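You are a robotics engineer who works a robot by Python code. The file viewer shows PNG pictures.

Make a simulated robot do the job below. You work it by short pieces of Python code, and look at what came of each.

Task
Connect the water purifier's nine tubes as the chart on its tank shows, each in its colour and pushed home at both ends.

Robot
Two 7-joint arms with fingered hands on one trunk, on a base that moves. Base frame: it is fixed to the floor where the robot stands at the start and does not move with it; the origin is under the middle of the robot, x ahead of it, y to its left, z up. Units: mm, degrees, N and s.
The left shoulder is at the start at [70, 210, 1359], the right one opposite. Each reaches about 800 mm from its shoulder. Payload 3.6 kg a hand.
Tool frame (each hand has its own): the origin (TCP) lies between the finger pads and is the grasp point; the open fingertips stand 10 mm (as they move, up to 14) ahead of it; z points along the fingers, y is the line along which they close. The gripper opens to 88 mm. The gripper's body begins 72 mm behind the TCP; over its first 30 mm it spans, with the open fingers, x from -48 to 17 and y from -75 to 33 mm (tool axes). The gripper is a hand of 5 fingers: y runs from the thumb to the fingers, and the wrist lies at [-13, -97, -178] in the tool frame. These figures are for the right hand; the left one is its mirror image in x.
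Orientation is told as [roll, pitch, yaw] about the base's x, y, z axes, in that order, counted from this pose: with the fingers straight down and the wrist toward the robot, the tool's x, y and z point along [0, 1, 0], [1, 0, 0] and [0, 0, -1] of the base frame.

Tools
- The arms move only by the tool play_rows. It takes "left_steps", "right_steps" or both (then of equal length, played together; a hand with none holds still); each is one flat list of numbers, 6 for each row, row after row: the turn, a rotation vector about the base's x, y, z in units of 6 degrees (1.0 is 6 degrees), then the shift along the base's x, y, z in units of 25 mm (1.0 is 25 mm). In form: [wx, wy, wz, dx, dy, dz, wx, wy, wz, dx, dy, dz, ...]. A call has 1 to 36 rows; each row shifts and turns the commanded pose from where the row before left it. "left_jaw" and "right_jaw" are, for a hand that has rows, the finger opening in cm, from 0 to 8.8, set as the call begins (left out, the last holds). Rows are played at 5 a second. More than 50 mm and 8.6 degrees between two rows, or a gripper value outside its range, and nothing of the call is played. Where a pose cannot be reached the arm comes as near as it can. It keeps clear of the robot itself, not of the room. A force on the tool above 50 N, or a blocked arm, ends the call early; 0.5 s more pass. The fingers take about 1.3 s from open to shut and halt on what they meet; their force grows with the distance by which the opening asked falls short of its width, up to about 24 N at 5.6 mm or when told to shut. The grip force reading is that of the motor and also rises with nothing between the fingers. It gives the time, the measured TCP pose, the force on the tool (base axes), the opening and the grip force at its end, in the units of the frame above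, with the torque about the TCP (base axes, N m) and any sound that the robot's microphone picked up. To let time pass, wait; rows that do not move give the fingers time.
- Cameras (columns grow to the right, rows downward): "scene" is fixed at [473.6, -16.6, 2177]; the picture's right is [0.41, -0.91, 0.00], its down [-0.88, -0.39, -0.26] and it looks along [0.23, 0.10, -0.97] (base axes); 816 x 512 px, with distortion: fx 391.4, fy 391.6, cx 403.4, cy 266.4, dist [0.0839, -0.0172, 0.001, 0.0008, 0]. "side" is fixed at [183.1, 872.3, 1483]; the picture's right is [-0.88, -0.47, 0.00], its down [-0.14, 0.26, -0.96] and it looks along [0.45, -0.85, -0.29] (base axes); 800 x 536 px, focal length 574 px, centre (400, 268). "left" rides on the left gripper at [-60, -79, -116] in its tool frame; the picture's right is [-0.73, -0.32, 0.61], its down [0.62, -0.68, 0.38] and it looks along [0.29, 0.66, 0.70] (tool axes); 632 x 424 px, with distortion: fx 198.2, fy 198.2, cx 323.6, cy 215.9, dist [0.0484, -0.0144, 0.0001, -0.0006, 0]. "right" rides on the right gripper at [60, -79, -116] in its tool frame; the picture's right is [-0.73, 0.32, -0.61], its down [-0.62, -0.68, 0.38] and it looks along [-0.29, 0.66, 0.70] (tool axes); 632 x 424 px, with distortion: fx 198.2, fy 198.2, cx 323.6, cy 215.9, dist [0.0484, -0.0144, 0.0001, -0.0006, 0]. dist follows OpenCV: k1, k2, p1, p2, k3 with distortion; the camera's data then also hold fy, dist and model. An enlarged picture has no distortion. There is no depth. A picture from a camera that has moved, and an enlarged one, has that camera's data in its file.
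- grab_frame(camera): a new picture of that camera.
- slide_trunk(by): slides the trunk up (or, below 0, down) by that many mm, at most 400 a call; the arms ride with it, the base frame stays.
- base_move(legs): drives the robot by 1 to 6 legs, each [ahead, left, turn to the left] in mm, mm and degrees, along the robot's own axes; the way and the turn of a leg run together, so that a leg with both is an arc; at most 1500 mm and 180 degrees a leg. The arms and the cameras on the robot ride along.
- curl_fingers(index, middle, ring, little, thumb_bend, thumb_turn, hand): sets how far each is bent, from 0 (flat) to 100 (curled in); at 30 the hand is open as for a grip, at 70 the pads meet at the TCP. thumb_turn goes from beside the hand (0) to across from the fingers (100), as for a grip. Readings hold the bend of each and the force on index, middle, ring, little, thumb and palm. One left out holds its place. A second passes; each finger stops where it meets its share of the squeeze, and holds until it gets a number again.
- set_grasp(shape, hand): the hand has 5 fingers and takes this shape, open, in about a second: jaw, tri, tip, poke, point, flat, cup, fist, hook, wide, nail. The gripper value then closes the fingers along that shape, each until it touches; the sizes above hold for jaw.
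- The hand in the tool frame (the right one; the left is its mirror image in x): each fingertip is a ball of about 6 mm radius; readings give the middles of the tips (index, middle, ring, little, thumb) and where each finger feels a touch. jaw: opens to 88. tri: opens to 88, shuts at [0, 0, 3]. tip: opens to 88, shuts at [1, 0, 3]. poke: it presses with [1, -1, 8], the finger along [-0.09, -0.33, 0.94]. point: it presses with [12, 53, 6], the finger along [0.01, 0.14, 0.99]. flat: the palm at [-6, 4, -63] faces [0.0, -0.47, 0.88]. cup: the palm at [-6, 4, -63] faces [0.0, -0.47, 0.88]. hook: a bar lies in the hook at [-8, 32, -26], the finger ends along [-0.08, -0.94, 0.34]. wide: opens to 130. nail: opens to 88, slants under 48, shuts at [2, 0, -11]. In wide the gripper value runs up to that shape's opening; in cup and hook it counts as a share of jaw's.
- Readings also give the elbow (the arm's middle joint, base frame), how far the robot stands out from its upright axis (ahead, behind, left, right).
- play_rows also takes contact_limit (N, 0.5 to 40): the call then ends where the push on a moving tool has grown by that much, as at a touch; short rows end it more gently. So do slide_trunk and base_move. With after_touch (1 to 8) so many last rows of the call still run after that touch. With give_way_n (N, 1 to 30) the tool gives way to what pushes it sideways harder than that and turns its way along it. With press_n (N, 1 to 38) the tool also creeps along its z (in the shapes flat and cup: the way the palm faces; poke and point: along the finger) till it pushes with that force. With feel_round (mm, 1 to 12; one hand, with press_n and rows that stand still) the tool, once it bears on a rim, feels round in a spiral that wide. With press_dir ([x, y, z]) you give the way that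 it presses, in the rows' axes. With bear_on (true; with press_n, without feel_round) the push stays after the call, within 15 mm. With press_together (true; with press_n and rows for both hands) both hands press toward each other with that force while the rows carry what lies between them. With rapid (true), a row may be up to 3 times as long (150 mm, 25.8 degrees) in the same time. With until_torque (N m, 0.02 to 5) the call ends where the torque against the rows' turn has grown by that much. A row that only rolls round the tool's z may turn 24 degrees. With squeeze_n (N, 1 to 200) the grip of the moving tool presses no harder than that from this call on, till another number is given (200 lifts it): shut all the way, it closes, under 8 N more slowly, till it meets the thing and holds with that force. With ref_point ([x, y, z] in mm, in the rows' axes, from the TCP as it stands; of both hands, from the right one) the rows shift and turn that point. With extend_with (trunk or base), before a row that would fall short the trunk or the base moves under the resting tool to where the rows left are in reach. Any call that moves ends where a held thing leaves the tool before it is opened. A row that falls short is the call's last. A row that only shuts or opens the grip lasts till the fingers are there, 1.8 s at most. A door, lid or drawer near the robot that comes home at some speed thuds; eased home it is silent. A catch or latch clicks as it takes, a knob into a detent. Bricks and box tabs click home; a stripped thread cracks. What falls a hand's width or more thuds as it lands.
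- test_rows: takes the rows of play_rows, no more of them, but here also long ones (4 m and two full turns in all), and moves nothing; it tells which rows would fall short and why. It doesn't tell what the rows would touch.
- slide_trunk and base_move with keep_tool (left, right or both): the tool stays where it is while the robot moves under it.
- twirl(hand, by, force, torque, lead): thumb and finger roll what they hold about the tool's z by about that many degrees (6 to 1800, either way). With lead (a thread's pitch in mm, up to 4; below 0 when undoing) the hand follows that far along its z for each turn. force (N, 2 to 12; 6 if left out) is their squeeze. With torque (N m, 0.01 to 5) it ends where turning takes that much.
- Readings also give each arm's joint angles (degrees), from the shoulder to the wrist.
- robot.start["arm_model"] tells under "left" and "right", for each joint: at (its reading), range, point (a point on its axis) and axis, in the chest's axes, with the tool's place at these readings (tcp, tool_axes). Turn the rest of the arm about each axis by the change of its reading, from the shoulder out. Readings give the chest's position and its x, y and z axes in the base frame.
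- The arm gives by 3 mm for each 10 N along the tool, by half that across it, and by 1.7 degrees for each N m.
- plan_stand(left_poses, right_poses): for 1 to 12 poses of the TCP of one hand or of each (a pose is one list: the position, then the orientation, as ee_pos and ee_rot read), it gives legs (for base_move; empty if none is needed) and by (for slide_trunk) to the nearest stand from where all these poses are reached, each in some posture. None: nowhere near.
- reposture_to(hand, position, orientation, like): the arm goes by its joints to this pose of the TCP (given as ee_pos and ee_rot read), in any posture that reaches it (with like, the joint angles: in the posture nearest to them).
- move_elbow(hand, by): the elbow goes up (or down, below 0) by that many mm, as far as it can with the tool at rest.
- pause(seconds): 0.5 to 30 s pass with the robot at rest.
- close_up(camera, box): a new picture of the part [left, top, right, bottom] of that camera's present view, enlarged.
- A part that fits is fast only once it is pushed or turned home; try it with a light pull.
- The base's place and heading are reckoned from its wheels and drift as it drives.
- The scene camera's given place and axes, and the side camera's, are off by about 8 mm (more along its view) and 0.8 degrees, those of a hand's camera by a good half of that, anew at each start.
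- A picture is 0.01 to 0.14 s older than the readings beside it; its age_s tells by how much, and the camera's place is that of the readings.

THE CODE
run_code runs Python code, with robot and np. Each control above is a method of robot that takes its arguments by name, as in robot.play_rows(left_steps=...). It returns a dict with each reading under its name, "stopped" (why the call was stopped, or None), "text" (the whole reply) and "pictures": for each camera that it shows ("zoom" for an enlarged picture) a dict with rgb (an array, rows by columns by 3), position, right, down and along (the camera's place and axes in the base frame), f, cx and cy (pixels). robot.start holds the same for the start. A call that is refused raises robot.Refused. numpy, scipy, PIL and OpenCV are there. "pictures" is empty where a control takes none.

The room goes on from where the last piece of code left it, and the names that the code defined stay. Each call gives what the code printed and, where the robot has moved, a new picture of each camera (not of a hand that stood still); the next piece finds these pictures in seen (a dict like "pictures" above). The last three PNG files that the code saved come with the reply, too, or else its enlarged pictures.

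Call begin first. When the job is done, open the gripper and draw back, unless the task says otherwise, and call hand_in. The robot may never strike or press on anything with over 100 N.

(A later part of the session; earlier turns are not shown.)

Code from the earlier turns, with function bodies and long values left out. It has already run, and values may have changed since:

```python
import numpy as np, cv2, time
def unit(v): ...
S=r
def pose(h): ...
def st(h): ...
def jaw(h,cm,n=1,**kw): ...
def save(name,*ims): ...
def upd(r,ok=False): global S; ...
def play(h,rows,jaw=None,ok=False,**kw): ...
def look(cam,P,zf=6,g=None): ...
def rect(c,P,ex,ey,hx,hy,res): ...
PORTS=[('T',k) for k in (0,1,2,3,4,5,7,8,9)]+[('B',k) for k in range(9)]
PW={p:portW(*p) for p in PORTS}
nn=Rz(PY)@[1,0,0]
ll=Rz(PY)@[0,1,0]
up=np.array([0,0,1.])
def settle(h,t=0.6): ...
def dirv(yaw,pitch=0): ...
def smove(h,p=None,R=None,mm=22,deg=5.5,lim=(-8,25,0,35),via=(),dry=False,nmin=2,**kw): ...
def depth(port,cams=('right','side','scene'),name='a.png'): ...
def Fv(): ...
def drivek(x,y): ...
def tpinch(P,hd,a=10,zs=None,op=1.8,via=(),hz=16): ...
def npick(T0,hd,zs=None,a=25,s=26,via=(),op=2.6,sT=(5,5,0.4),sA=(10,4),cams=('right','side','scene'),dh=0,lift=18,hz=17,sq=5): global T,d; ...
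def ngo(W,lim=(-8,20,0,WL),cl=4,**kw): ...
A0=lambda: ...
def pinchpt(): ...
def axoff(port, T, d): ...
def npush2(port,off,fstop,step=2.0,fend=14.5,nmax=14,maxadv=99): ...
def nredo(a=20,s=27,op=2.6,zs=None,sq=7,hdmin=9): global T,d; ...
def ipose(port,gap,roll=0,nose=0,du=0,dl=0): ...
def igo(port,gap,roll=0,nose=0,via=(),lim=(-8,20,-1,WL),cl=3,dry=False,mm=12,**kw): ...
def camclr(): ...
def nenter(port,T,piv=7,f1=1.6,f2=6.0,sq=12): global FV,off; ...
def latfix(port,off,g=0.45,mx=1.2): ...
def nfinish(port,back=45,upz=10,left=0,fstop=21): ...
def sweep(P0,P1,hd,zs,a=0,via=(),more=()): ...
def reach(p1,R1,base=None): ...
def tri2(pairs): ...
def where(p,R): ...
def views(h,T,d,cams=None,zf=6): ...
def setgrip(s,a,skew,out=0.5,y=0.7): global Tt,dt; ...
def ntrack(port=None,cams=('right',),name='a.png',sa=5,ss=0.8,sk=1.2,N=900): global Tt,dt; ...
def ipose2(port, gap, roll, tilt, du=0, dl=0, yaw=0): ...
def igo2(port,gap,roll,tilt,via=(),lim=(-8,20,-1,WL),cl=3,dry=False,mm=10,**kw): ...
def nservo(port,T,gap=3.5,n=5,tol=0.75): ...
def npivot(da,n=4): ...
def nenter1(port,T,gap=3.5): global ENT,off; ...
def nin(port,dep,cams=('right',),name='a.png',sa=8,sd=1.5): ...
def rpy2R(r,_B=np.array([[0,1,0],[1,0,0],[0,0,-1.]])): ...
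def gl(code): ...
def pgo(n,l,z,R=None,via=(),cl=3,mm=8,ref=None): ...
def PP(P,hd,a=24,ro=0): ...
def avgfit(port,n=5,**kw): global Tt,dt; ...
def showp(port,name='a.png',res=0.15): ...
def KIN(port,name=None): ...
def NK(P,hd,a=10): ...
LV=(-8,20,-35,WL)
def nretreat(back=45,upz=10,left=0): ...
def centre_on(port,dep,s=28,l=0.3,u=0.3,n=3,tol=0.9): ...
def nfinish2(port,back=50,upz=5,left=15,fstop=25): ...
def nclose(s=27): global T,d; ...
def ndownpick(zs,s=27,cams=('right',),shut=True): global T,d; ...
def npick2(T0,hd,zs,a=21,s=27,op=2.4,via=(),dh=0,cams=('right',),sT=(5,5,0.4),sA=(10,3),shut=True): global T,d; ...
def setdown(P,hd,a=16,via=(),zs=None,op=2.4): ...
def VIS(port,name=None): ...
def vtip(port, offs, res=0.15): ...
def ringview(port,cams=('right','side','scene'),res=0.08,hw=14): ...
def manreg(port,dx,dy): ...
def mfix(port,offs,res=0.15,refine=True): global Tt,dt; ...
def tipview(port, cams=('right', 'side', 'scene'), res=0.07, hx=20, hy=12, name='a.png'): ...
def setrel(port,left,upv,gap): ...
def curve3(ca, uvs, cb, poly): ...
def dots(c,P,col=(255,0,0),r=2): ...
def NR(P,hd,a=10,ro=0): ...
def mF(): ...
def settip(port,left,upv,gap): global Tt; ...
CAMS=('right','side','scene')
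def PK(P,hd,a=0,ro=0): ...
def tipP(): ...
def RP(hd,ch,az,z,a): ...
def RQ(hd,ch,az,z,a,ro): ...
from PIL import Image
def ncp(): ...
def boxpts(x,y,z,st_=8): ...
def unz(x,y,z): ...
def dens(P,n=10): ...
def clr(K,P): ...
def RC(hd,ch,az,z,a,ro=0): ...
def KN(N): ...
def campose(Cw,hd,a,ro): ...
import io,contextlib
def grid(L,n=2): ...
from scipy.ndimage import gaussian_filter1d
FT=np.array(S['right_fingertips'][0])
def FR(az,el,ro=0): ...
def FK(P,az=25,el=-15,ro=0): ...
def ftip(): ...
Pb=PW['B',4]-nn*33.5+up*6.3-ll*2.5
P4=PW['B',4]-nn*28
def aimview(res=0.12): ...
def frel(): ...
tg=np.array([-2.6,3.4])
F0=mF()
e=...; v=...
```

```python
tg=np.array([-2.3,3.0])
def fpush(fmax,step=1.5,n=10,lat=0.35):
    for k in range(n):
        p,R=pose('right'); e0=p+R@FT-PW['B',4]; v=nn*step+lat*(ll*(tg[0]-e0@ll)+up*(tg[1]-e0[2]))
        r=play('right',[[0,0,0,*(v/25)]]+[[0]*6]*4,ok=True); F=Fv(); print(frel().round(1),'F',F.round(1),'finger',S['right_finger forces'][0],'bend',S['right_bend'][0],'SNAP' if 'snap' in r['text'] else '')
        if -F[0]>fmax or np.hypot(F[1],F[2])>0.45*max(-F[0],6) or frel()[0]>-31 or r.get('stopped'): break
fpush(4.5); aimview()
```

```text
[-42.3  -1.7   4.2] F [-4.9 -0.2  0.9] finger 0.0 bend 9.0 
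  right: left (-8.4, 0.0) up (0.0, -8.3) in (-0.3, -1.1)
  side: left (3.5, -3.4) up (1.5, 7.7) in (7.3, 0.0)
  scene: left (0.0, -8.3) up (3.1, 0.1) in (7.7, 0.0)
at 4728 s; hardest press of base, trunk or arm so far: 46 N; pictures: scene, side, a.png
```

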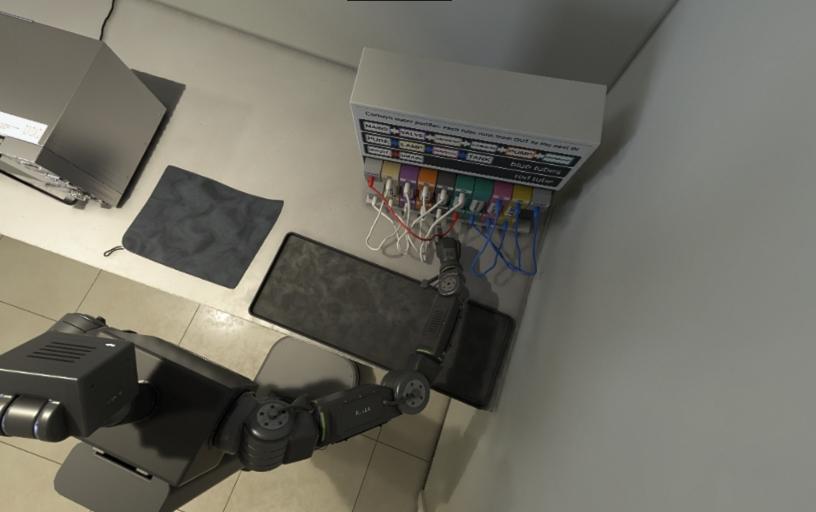

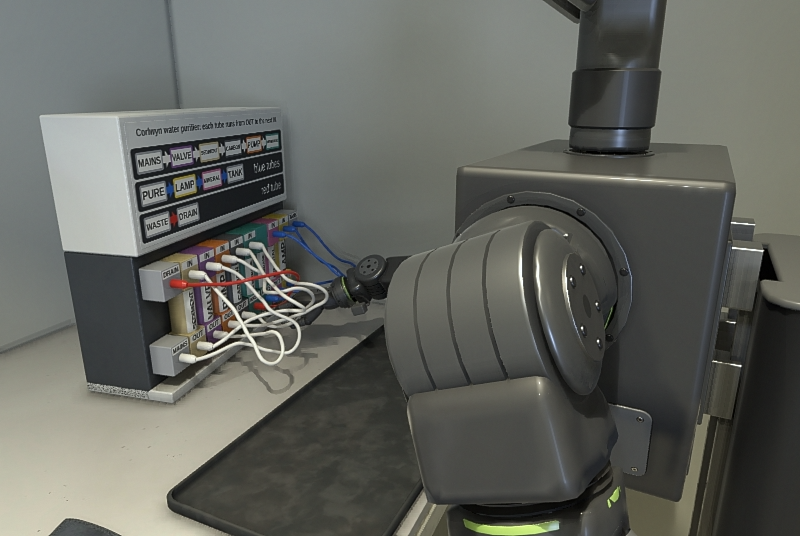

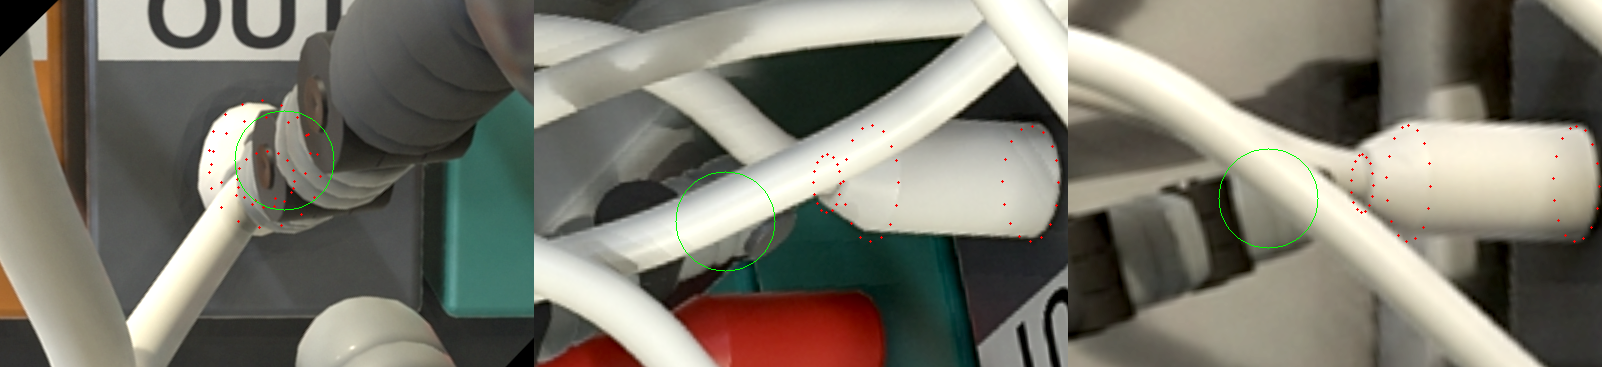

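```python
def collar(q,n=3):
    im=np.mean([rect(look('scene',PW[q],6),PW[q]+up*7,nn,ll,12,8,0.1).astype(float) for k in range(n)],0); H=im.shape[0]
    prof=im[H//2-12:H//2+12].mean(0); g=np.linalg.norm(gaussian_filter1d(prof,2.5,axis=0,order=1),axis=1); xs=np.arange(len(g))*0.1-12
    return [(round(float(xs[i]),1),round(float(g[i]),1)) for i in range(1,len(g)-1) if g[i]>g[i-1] and g[i]>=g[i+1] and g[i]>0.2*g.max() and -4<xs[i]<3.1]
print(collar(('B',4)))
tg=np.array([-2.3,4.0])
fpush(13.5,step=1.3,n=7,lat=0.25); print(collar(('B',4))); aimview()
```

```text
[(-0.8, 15.8), (2.4, 12.4)]
[-40.6   0.3   1.6] F [-5.9 -0.6  1.1] finger 0.0 bend 9.0 
[-41.6  -2.    1.8] F [-7.5 -0.7  0.8] finger 0.0 bend 9.0 
[-40.6  -0.6   2.6] F [-8.7 -0.5  1.2] finger 0.0 bend 11.0 
[-39.2   1.1   1.4] F [-9.1 -0.6  1.9] finger 0.0 bend 12.0 
[-38.5  -1.4   1.1] F [-10.1  -0.5   1.6] finger 0.1 bend 12.0 
[-37.9  -0.9   4.4] F [-11.2  -0.6   2. ] finger 0.0 bend 13.0 
[-38.6   1.1   1.7] F [-12.5  -0.8   2.6] finger 0.0 bend 13.0 
[(-1.0, 16.1), (2.4, 12.2)]
  right: left (-8.4, 0.0) up (0.0, -8.3) in (-0.2, -1.2)
  side: left (3.5, -3.4) up (1.5, 7.7) in (7.3, 0.0)
  scene: left (0.0, -8.3) up (3.1, 0.1) in (7.7, 0.0)
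at 4736 s; hardest press of base, trunk or arm so far: 46 N; pictures: scene, right, side, a.png
```

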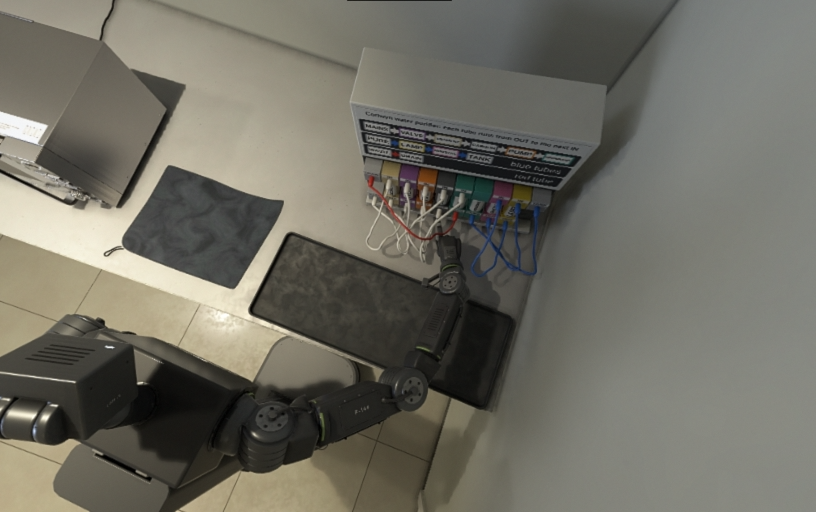

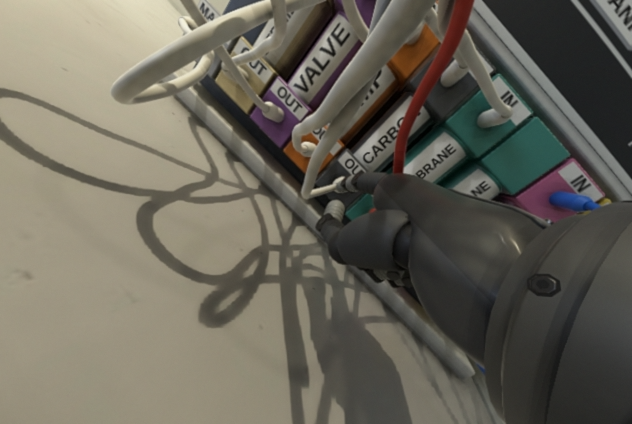

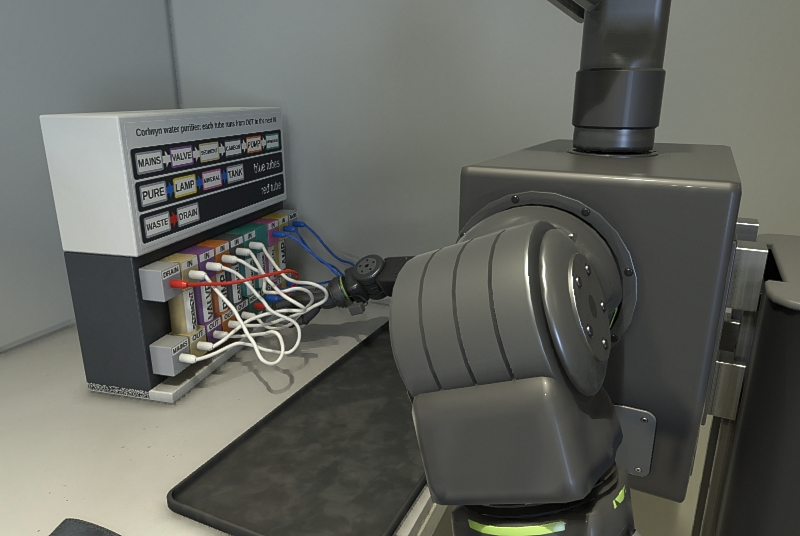

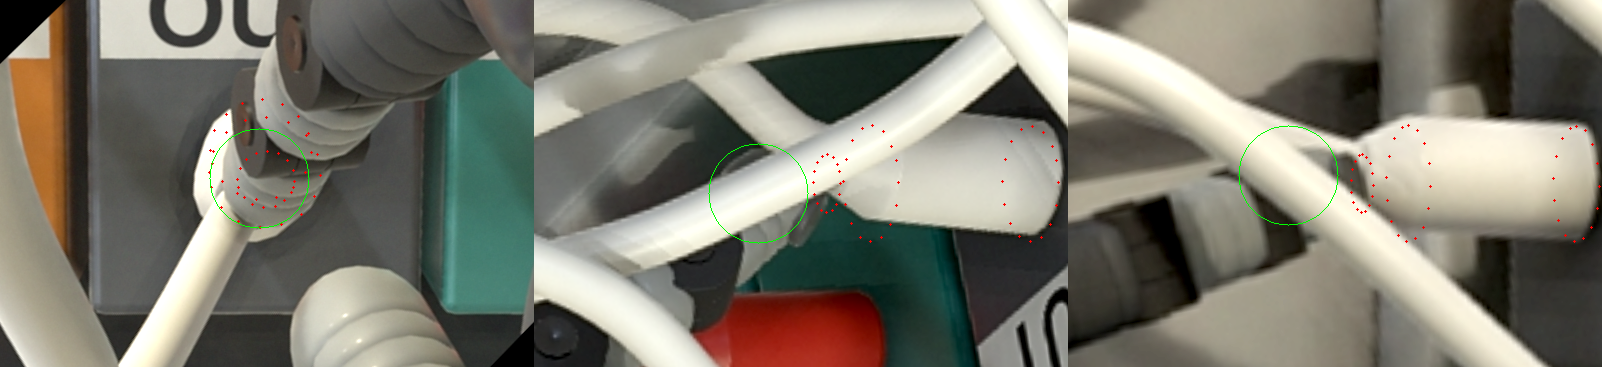

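```python
for k in range(5):
    F=Fv(); v=up*np.clip(F[2]*0.5,-1.3,1.3)+ll*np.clip(F[1]*0.6,-0.8,0.8)+nn*(0.6 if -F[0]<14.5 else 0)
    r=play('right',[[0,0,0,*(v/25)]]+[[0]*6]*4,ok=True); F=Fv(); print(frel().round(1),'F',F.round(1),'bend',S['right_bend'][0],'SNAP' if 'snap' in r['text'] else '')
    if frel()[0]>-33 or -F[0]<7: break
print(mF(),collar(('B',4))); aimview()
```

```text
[-31.   -3.6   4.9] F [-4.7 -1.3  1.9] bend 6.0 
[-1.71 -0.52  0.98] [(-0.5, 14.3), (2.4, 11.4)]
  right: left (-8.4, 0.0) up (0.0, -8.3) in (-0.3, -1.2)
  side: left (3.5, -3.4) up (1.5, 7.7) in (7.3, 0.0)
  scene: left (0.0, -8.3) up (3.1, 0.1) in (7.7, 0.0)
at 4738 s; hardest press of base, trunk or arm so far: 46 N; pictures: scene, right, side, a.png
```

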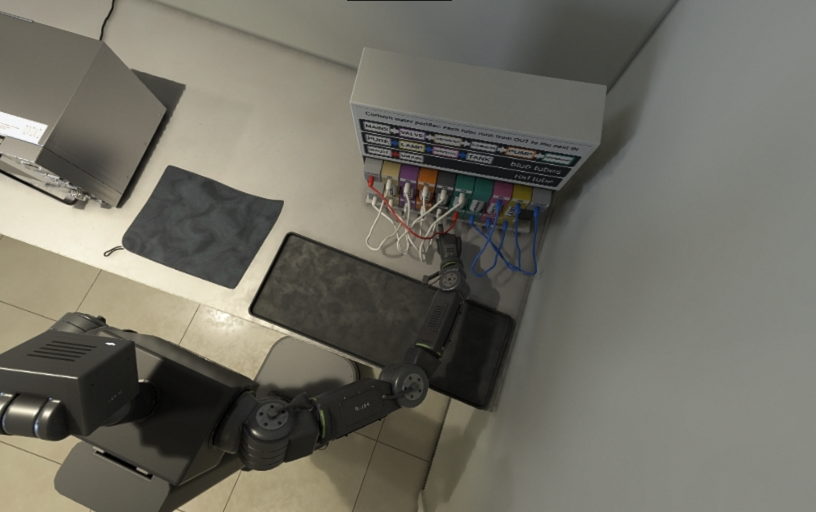

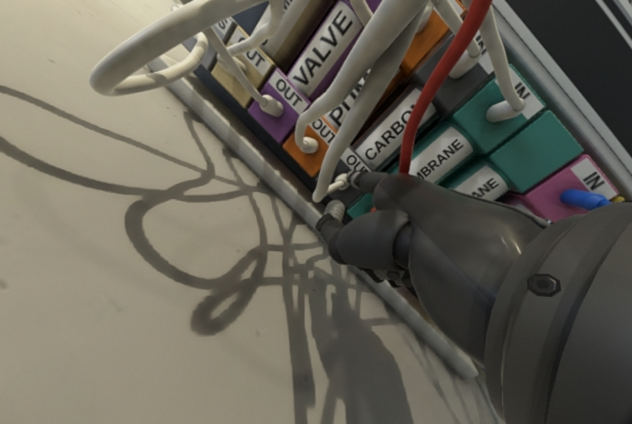

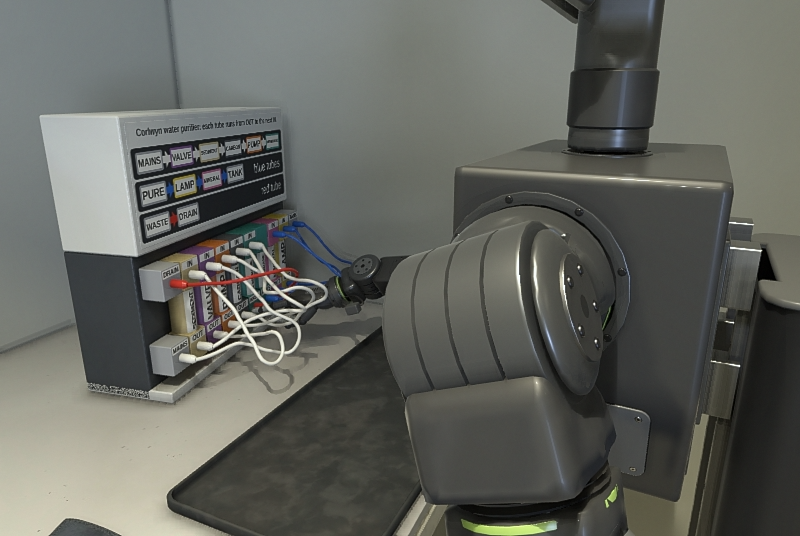

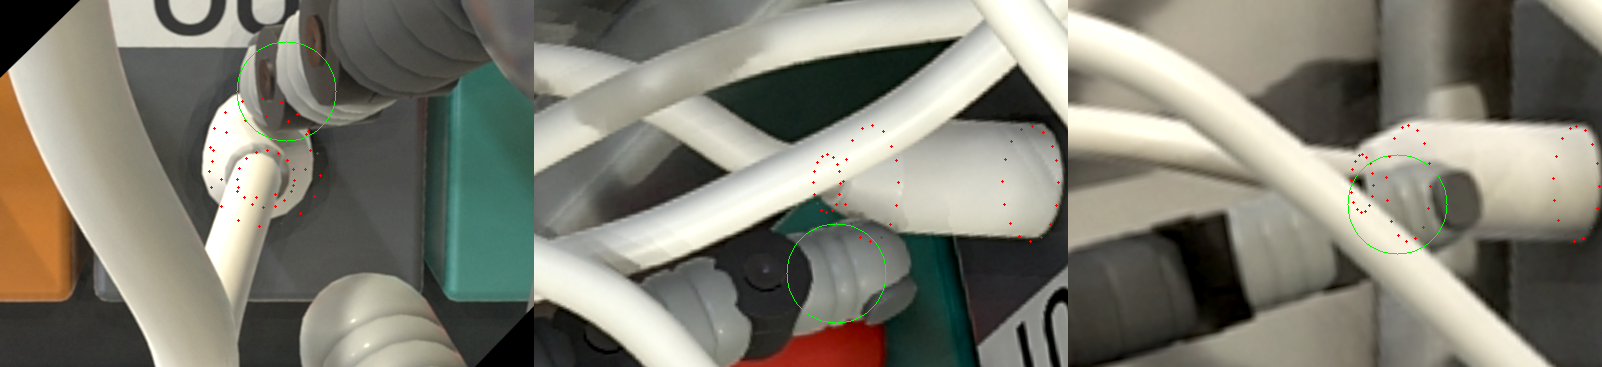

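```python
play('right',[[0,0,0,*((-nn*5+up*0.8)/25)]]*4+[[0]*6]*3,ok=True,contact_limit=3); settle('right',0.8); print(frel(),mF())
print(collar(('B',4),5),collar(('B',5),5)); depth(('B',4),cams=('side','scene'),name='b.png'); aimview()
```

```text
[-45.47  -1.59  15.22] [-0.05  0.14  0.05]
[(-0.4, 14.2), (2.4, 12.1)] [(0.0, 4.4), (2.5, 12.2)]
fit T [ 952.43   53.25 1059.62] d [0.98 0.18 0.03] yaw 10.4 pitch 1.9 ['side 37/38/69', 'scene 39/40/73']
('B', 4) depth 12.76
  right: left (-8.4, 0.0) up (0.0, -8.3) in (-0.2, -1.2)
  side: left (3.5, -3.4) up (1.5, 7.7) in (7.3, 0.0)
  scene: left (0.0, -8.3) up (3.1, 0.1) in (7.7, 0.0)
at 4742 s; hardest press of base, trunk or arm so far: 46 N; pictures: scene, right, side, b.png, a.png
```

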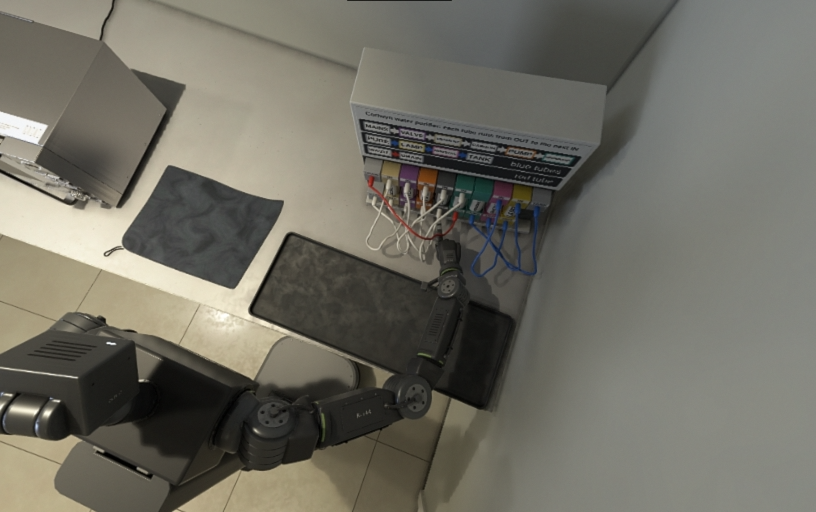

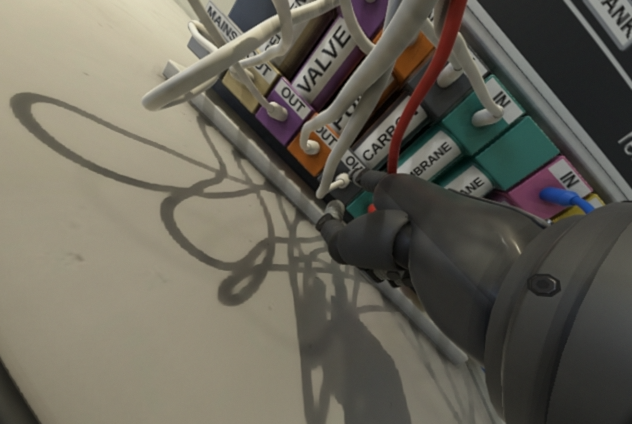

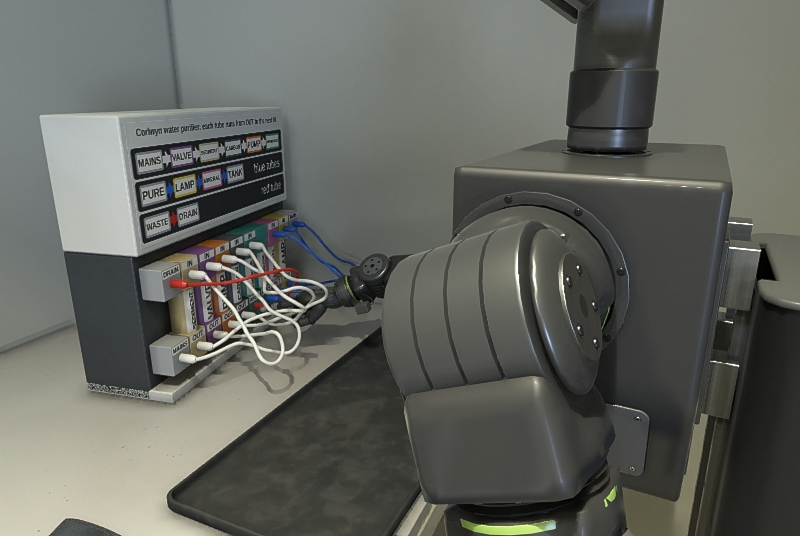

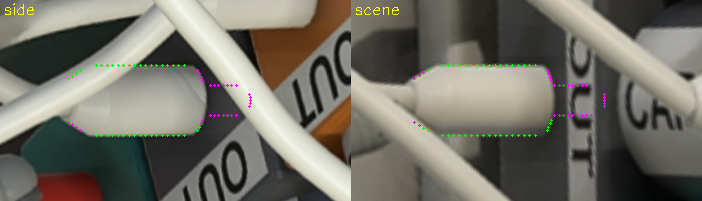

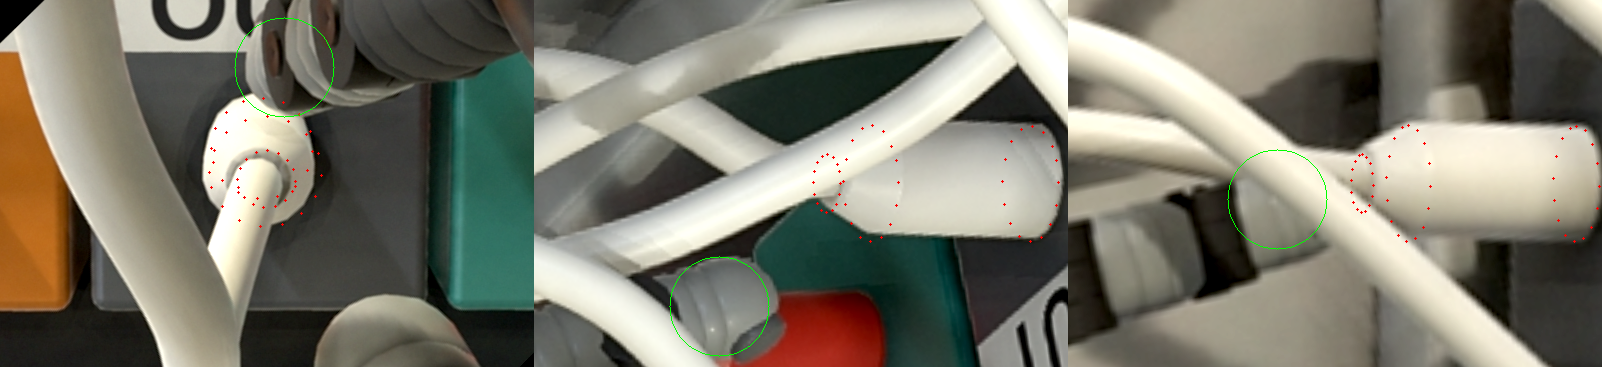

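```python
K=[FK(Pb-dirv(25)*40-ll*3,25,-15),FK(Pb-dirv(25)*100-ll*3,25,-15),FK((740,-35,1085),25,-15)]
smove('right',*K[-1],via=K[:-1],mm=8,contact_limit=2.5,lim=LV); print(Fv(),ftip())
drivek(130,430)
smove('right',*NR((560,60,1150),95,10,-10),mm=18,contact_limit=3,lim=LV)
upd(robot.set_grasp(shape='jaw',hand='right')); jaw('right',8.8,3); st('right'); print(S['left_opening'],S['left_ee_pos'],S['left_shape'])
for q in sorted(PORTS):
    with contextlib.redirect_stdout(io.StringIO()) as f_: depth(q,cams=('side','scene'),name=None)
    print(f_.getvalue().strip().split('\n')[-1],collar(q,2)[:3])
save('a.png',look('scene',(880,20,1120),2.6)); save('b.png',look('side',(900,60,1200),2.1))
```

```text
>> stopped in row 3 (right hand): the held thing left the tool; the commanded pose is now the measured one
Traceback (most recent call last):
  File "code784", line 2, in <module>
    smove('right',*K[-1],via=K[:-1],mm=8,contact_limit=2.5,lim=LV); print(Fv(),ftip())
    ~~~~~^^^^^^^^^^^^^^^^^^^^^^^^^^^^^^^^^^^^^^^^^^^^^^^^^^^^^^^^^
  File "code66", line 18, in smove
    r=play(h,rows,**kw); guard(h); p1,R1=pose(h); e=np.linalg.norm(p1-p); ea=ang(R1,R)
  File "code9", line 17, in play
    r=upd(robot.play_rows(**a,**kw),ok)
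  File "code9", line 11, in upd
    if (r.get('stopped') and not ok) or bad: raise Halt(str(r.get('stopped')))
                                             ^^^^^^^^^^^^^^^^^^^^^^^^^^^^^^^^^
Halt: stopped in row 3 (right hand): the held thing left the tool; the commanded pose is now the measured one
at 4742 s; hardest press of base, trunk or arm so far: 46 N; pictures: scene, side
```

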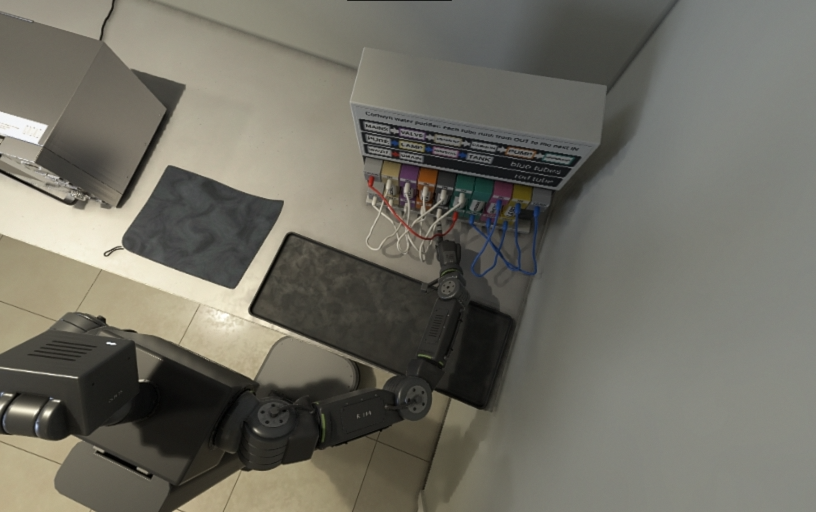

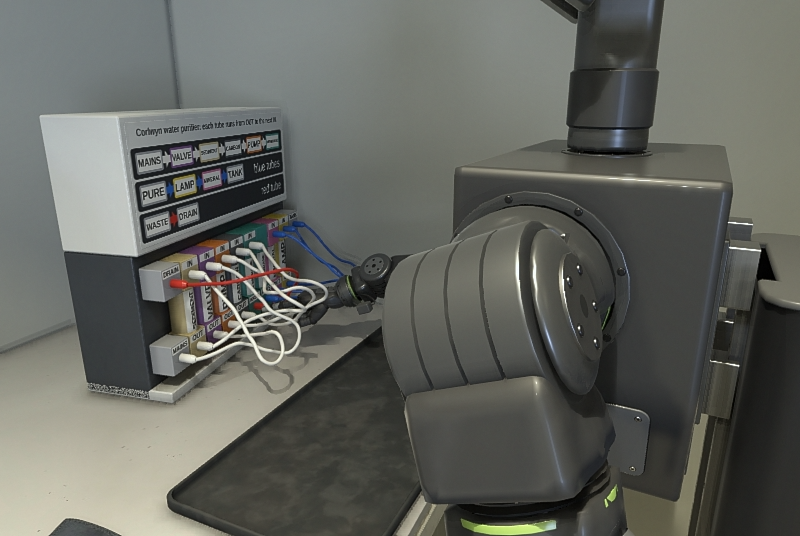

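```python
print(mF(),S['right_finger forces'],S.get('right_touch'),S['right_bend'],frel())
save('a.png',look('scene',P4-nn*55,6),look('side',P4-nn*55,6)); save('b.png',look('right',P4-nn*40,3))
```

```text
[ 0.06 -0.24 -0.03] [0.0, 0.0, 0.0, 0.0, 0.0, 0.0] None [0.0, 100.0, 98.0, 98.0, 99.0, 87.0] [-47.37  -2.93  15.52]
at 4743 s; hardest press of base, trunk or arm so far: 46 N; pictures: scene, side, a.png, b.png
```

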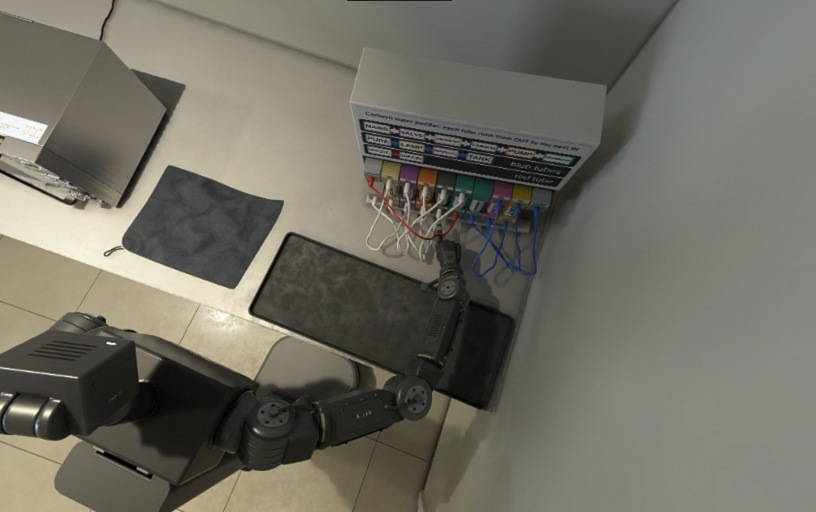

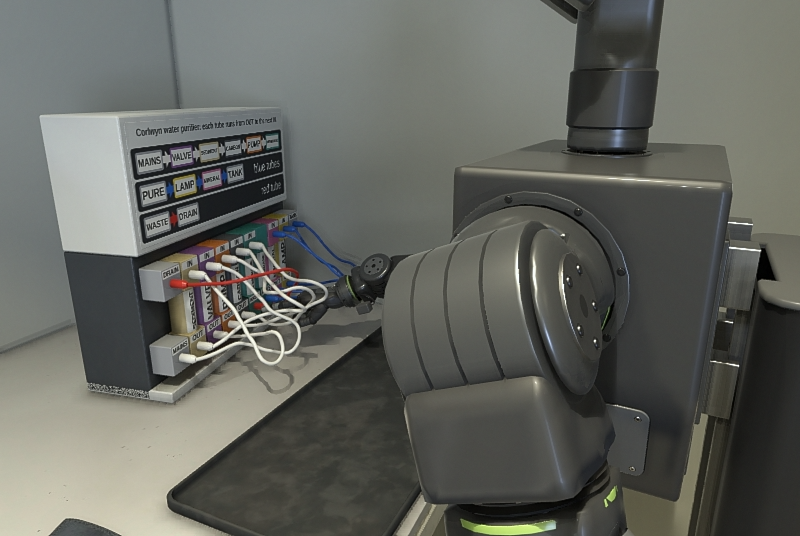

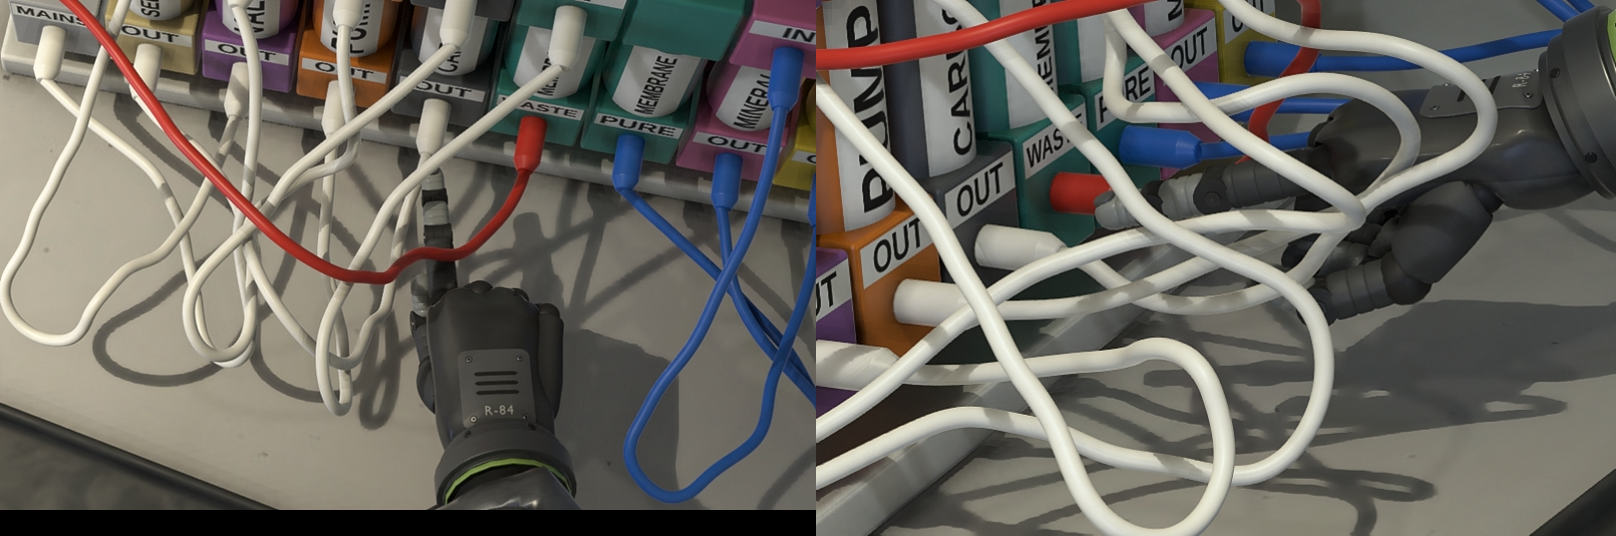

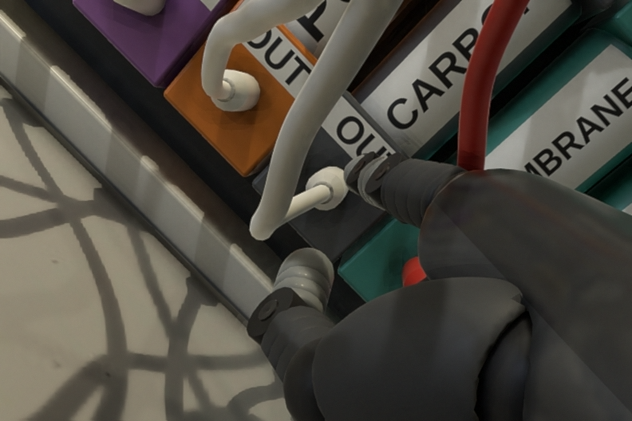

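```python
K=[FK(Pb-dirv(25)*40-ll*3,25,-15),FK(Pb-dirv(25)*100-ll*3,25,-15),FK((740,-35,1085),25,-15)]
smove('right',*K[-1],via=K[:-1],mm=8,contact_limit=2.5,lim=LV); print(Fv(),ftip())
drivek(150,430)
smove('right',*NR((590,70,1150),95,10,-10),mm=18,contact_limit=3,lim=LV)
upd(robot.set_grasp(shape='jaw',hand='right')); jaw('right',8.8,3); st('right'); print(S['left_opening'],S['left_ee_pos'],S['left_shape'])
for q in sorted(PORTS):
    with contextlib.redirect_stdout(io.StringIO()) as f_: depth(q,cams=('side','scene'),name=None)
    print(f_.getvalue().strip().split('\n')[-1],collar(q,2)[:3])
save('a.png',look('scene',(880,20,1120),2.6)); save('b.png',look('side',(900,60,1200),2.1))
```

```text
[ 0.06 -0.22  0.2 ] [ 743.58  -32.66 1093.8 ]
base [147.5, 427.5, -1.0]
right t 4754.4 p [688.7, -69.7, 1039.8] rot [0.1, -26.3, 24.8] F [0.5, 0.6, 0.2] M [-0.03, 0.0, 0.0] open 39.8 grip 0.2 
   q [16.7, 63.9, -21.1, 66.1, 130.3, -39.5, -76.0] elbow [277.2, -53.0, 1230.6]
right t 4764.4 p [592.1, 69.4, 1138.5] rot [9.9, -9.9, 5.3] F [0.5, 0.0, -0.2] M [-0.02, 0.01, 0.02] open 87.6 grip 0.1 
   q [15.6, 100.3, -35.6, 123.9, 62.8, -22.8, 44.5] elbow [219.3, -85.3, 1404.5]
30.0 [51.7, 781.5, 596.4] fingers
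('B', 0) depth 13.22 [(0.2, 10.8), (2.7, 8.2)]
('B', 1) depth 13.10 [(0.3, 10.0), (2.4, 6.3)]
('B', 2) depth 12.63 [(-0.1, 8.6), (1.3, 5.1), (2.4, 6.1)]
('B', 3) depth 12.98 [(-2.1, 0.6), (-0.7, 0.7), (0.4, 0.7)]
('B', 4) depth 12.66 [(-0.4, 14.3), (2.4, 12.8)]
('B', 5) depth 12.78 [(0.1, 4.4), (2.5, 12.5)]
('B', 6) depth 12.97 [(-0.2, 3.0), (2.6, 11.6)]
('B', 7) depth 13.10 [(-0.2, 2.9), (0.3, 2.9), (2.5, 8.6)]
('B', 8) depth 13.10 [(0.3, 4.8), (2.4, 7.2)]
('T', 0) depth 13.59 [(0.5, 6.7)]
('T', 1) depth 13.02 [(0.2, 9.4)]
('T', 2) depth 13.12 [(0.1, 13.7), (3.0, 12.9)]
('T', 3) depth 12.98 [(-0.2, 12.1), (2.9, 11.7)]
('T', 4) depth 12.96 [(0.2, 12.2), (2.9, 15.4)]
('T', 5) depth 12.91 [(0.0, 10.8), (3.0, 13.2)]
('T', 7) depth 12.87 [(-0.1, 3.6), (2.8, 11.2)]
('T', 8) depth 13.08 [(0.2, 6.0), (2.7, 8.0)]
('T', 9) depth 13.00 [(0.2, 5.2), (2.8, 8.9)]
at 4764 s; hardest press of base, trunk or arm so far: 46 N; pictures: scene, right, left, side, a.png, b.png
```

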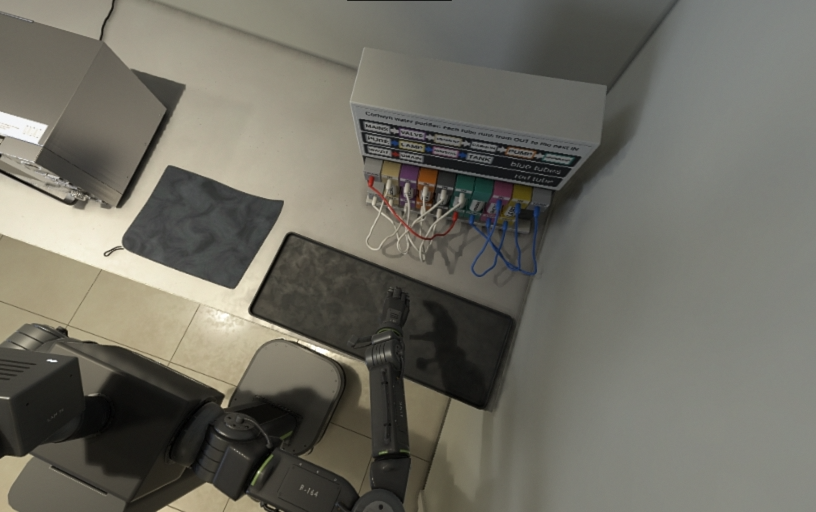

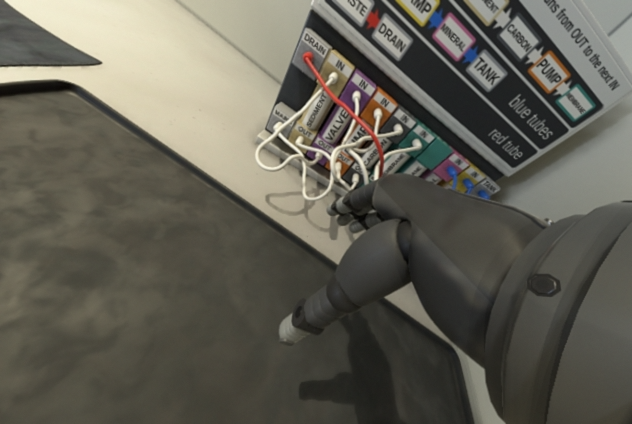

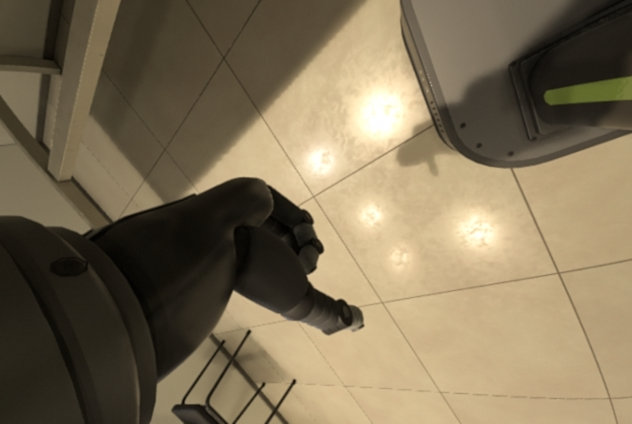

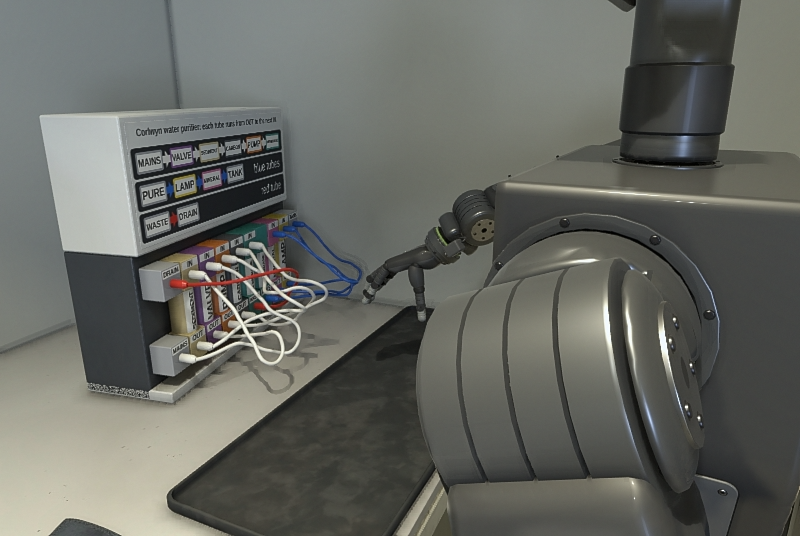

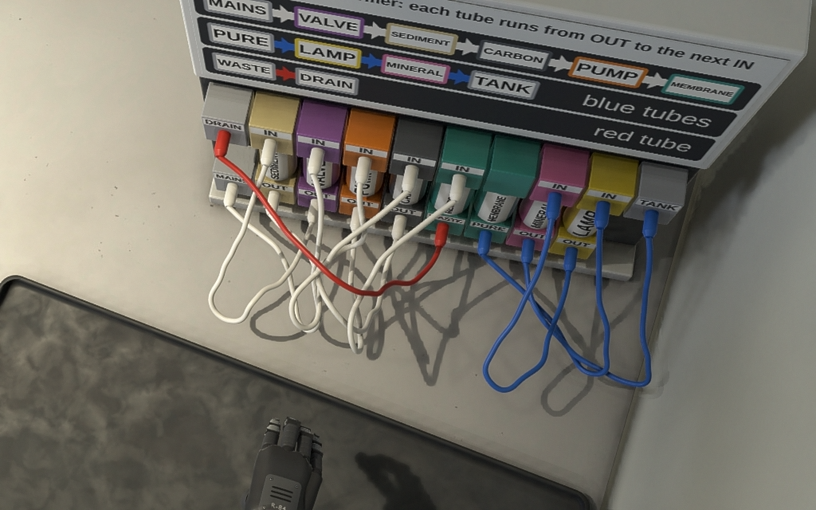

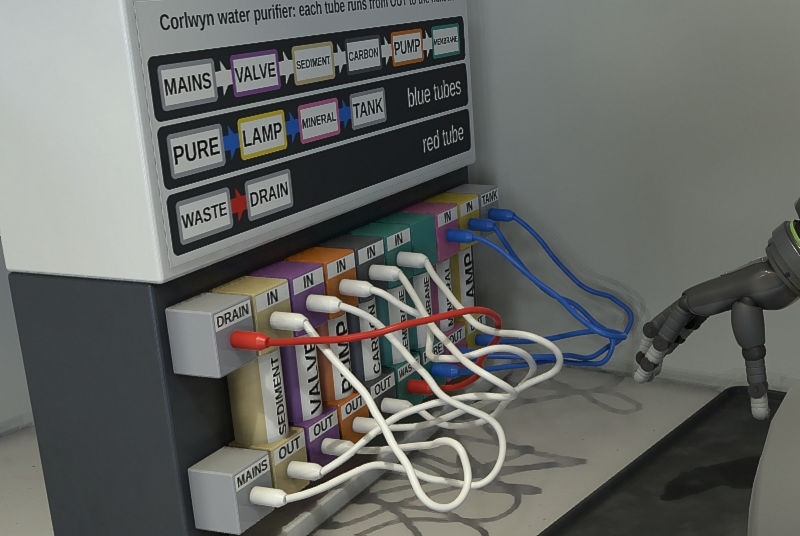

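```python
upd(robot.base_move(legs=[[-110,0,0]])); settle('right',3); print(S['robot x, y, heading'],S['right_ee_pos'],Fv())
s0=robot.start['pictures']['scene']['rgb'] if 'pictures' in robot.start else robot.start['scene']['rgb']
s1=robot.grab_frame(camera='scene')['pictures']['scene']['rgb']
bl=(s0.astype(float)*0.5+s1*0.5).astype(np.uint8)
Image.fromarray(np.vstack([np.hstack([s0,s1]),cv2.resize(bl[130:450,60:640],(1632,900),interpolation=cv2.INTER_CUBIC)])).save('a.png')
```

```text
[38.8, 433.6, -1.4] [482.5, 72.9, 1138.5] [ 0.04 -0.05  0.07]
at 4769 s; hardest press of base, trunk or arm so far: 46 N; pictures: scene, right, left, side, a.png
```

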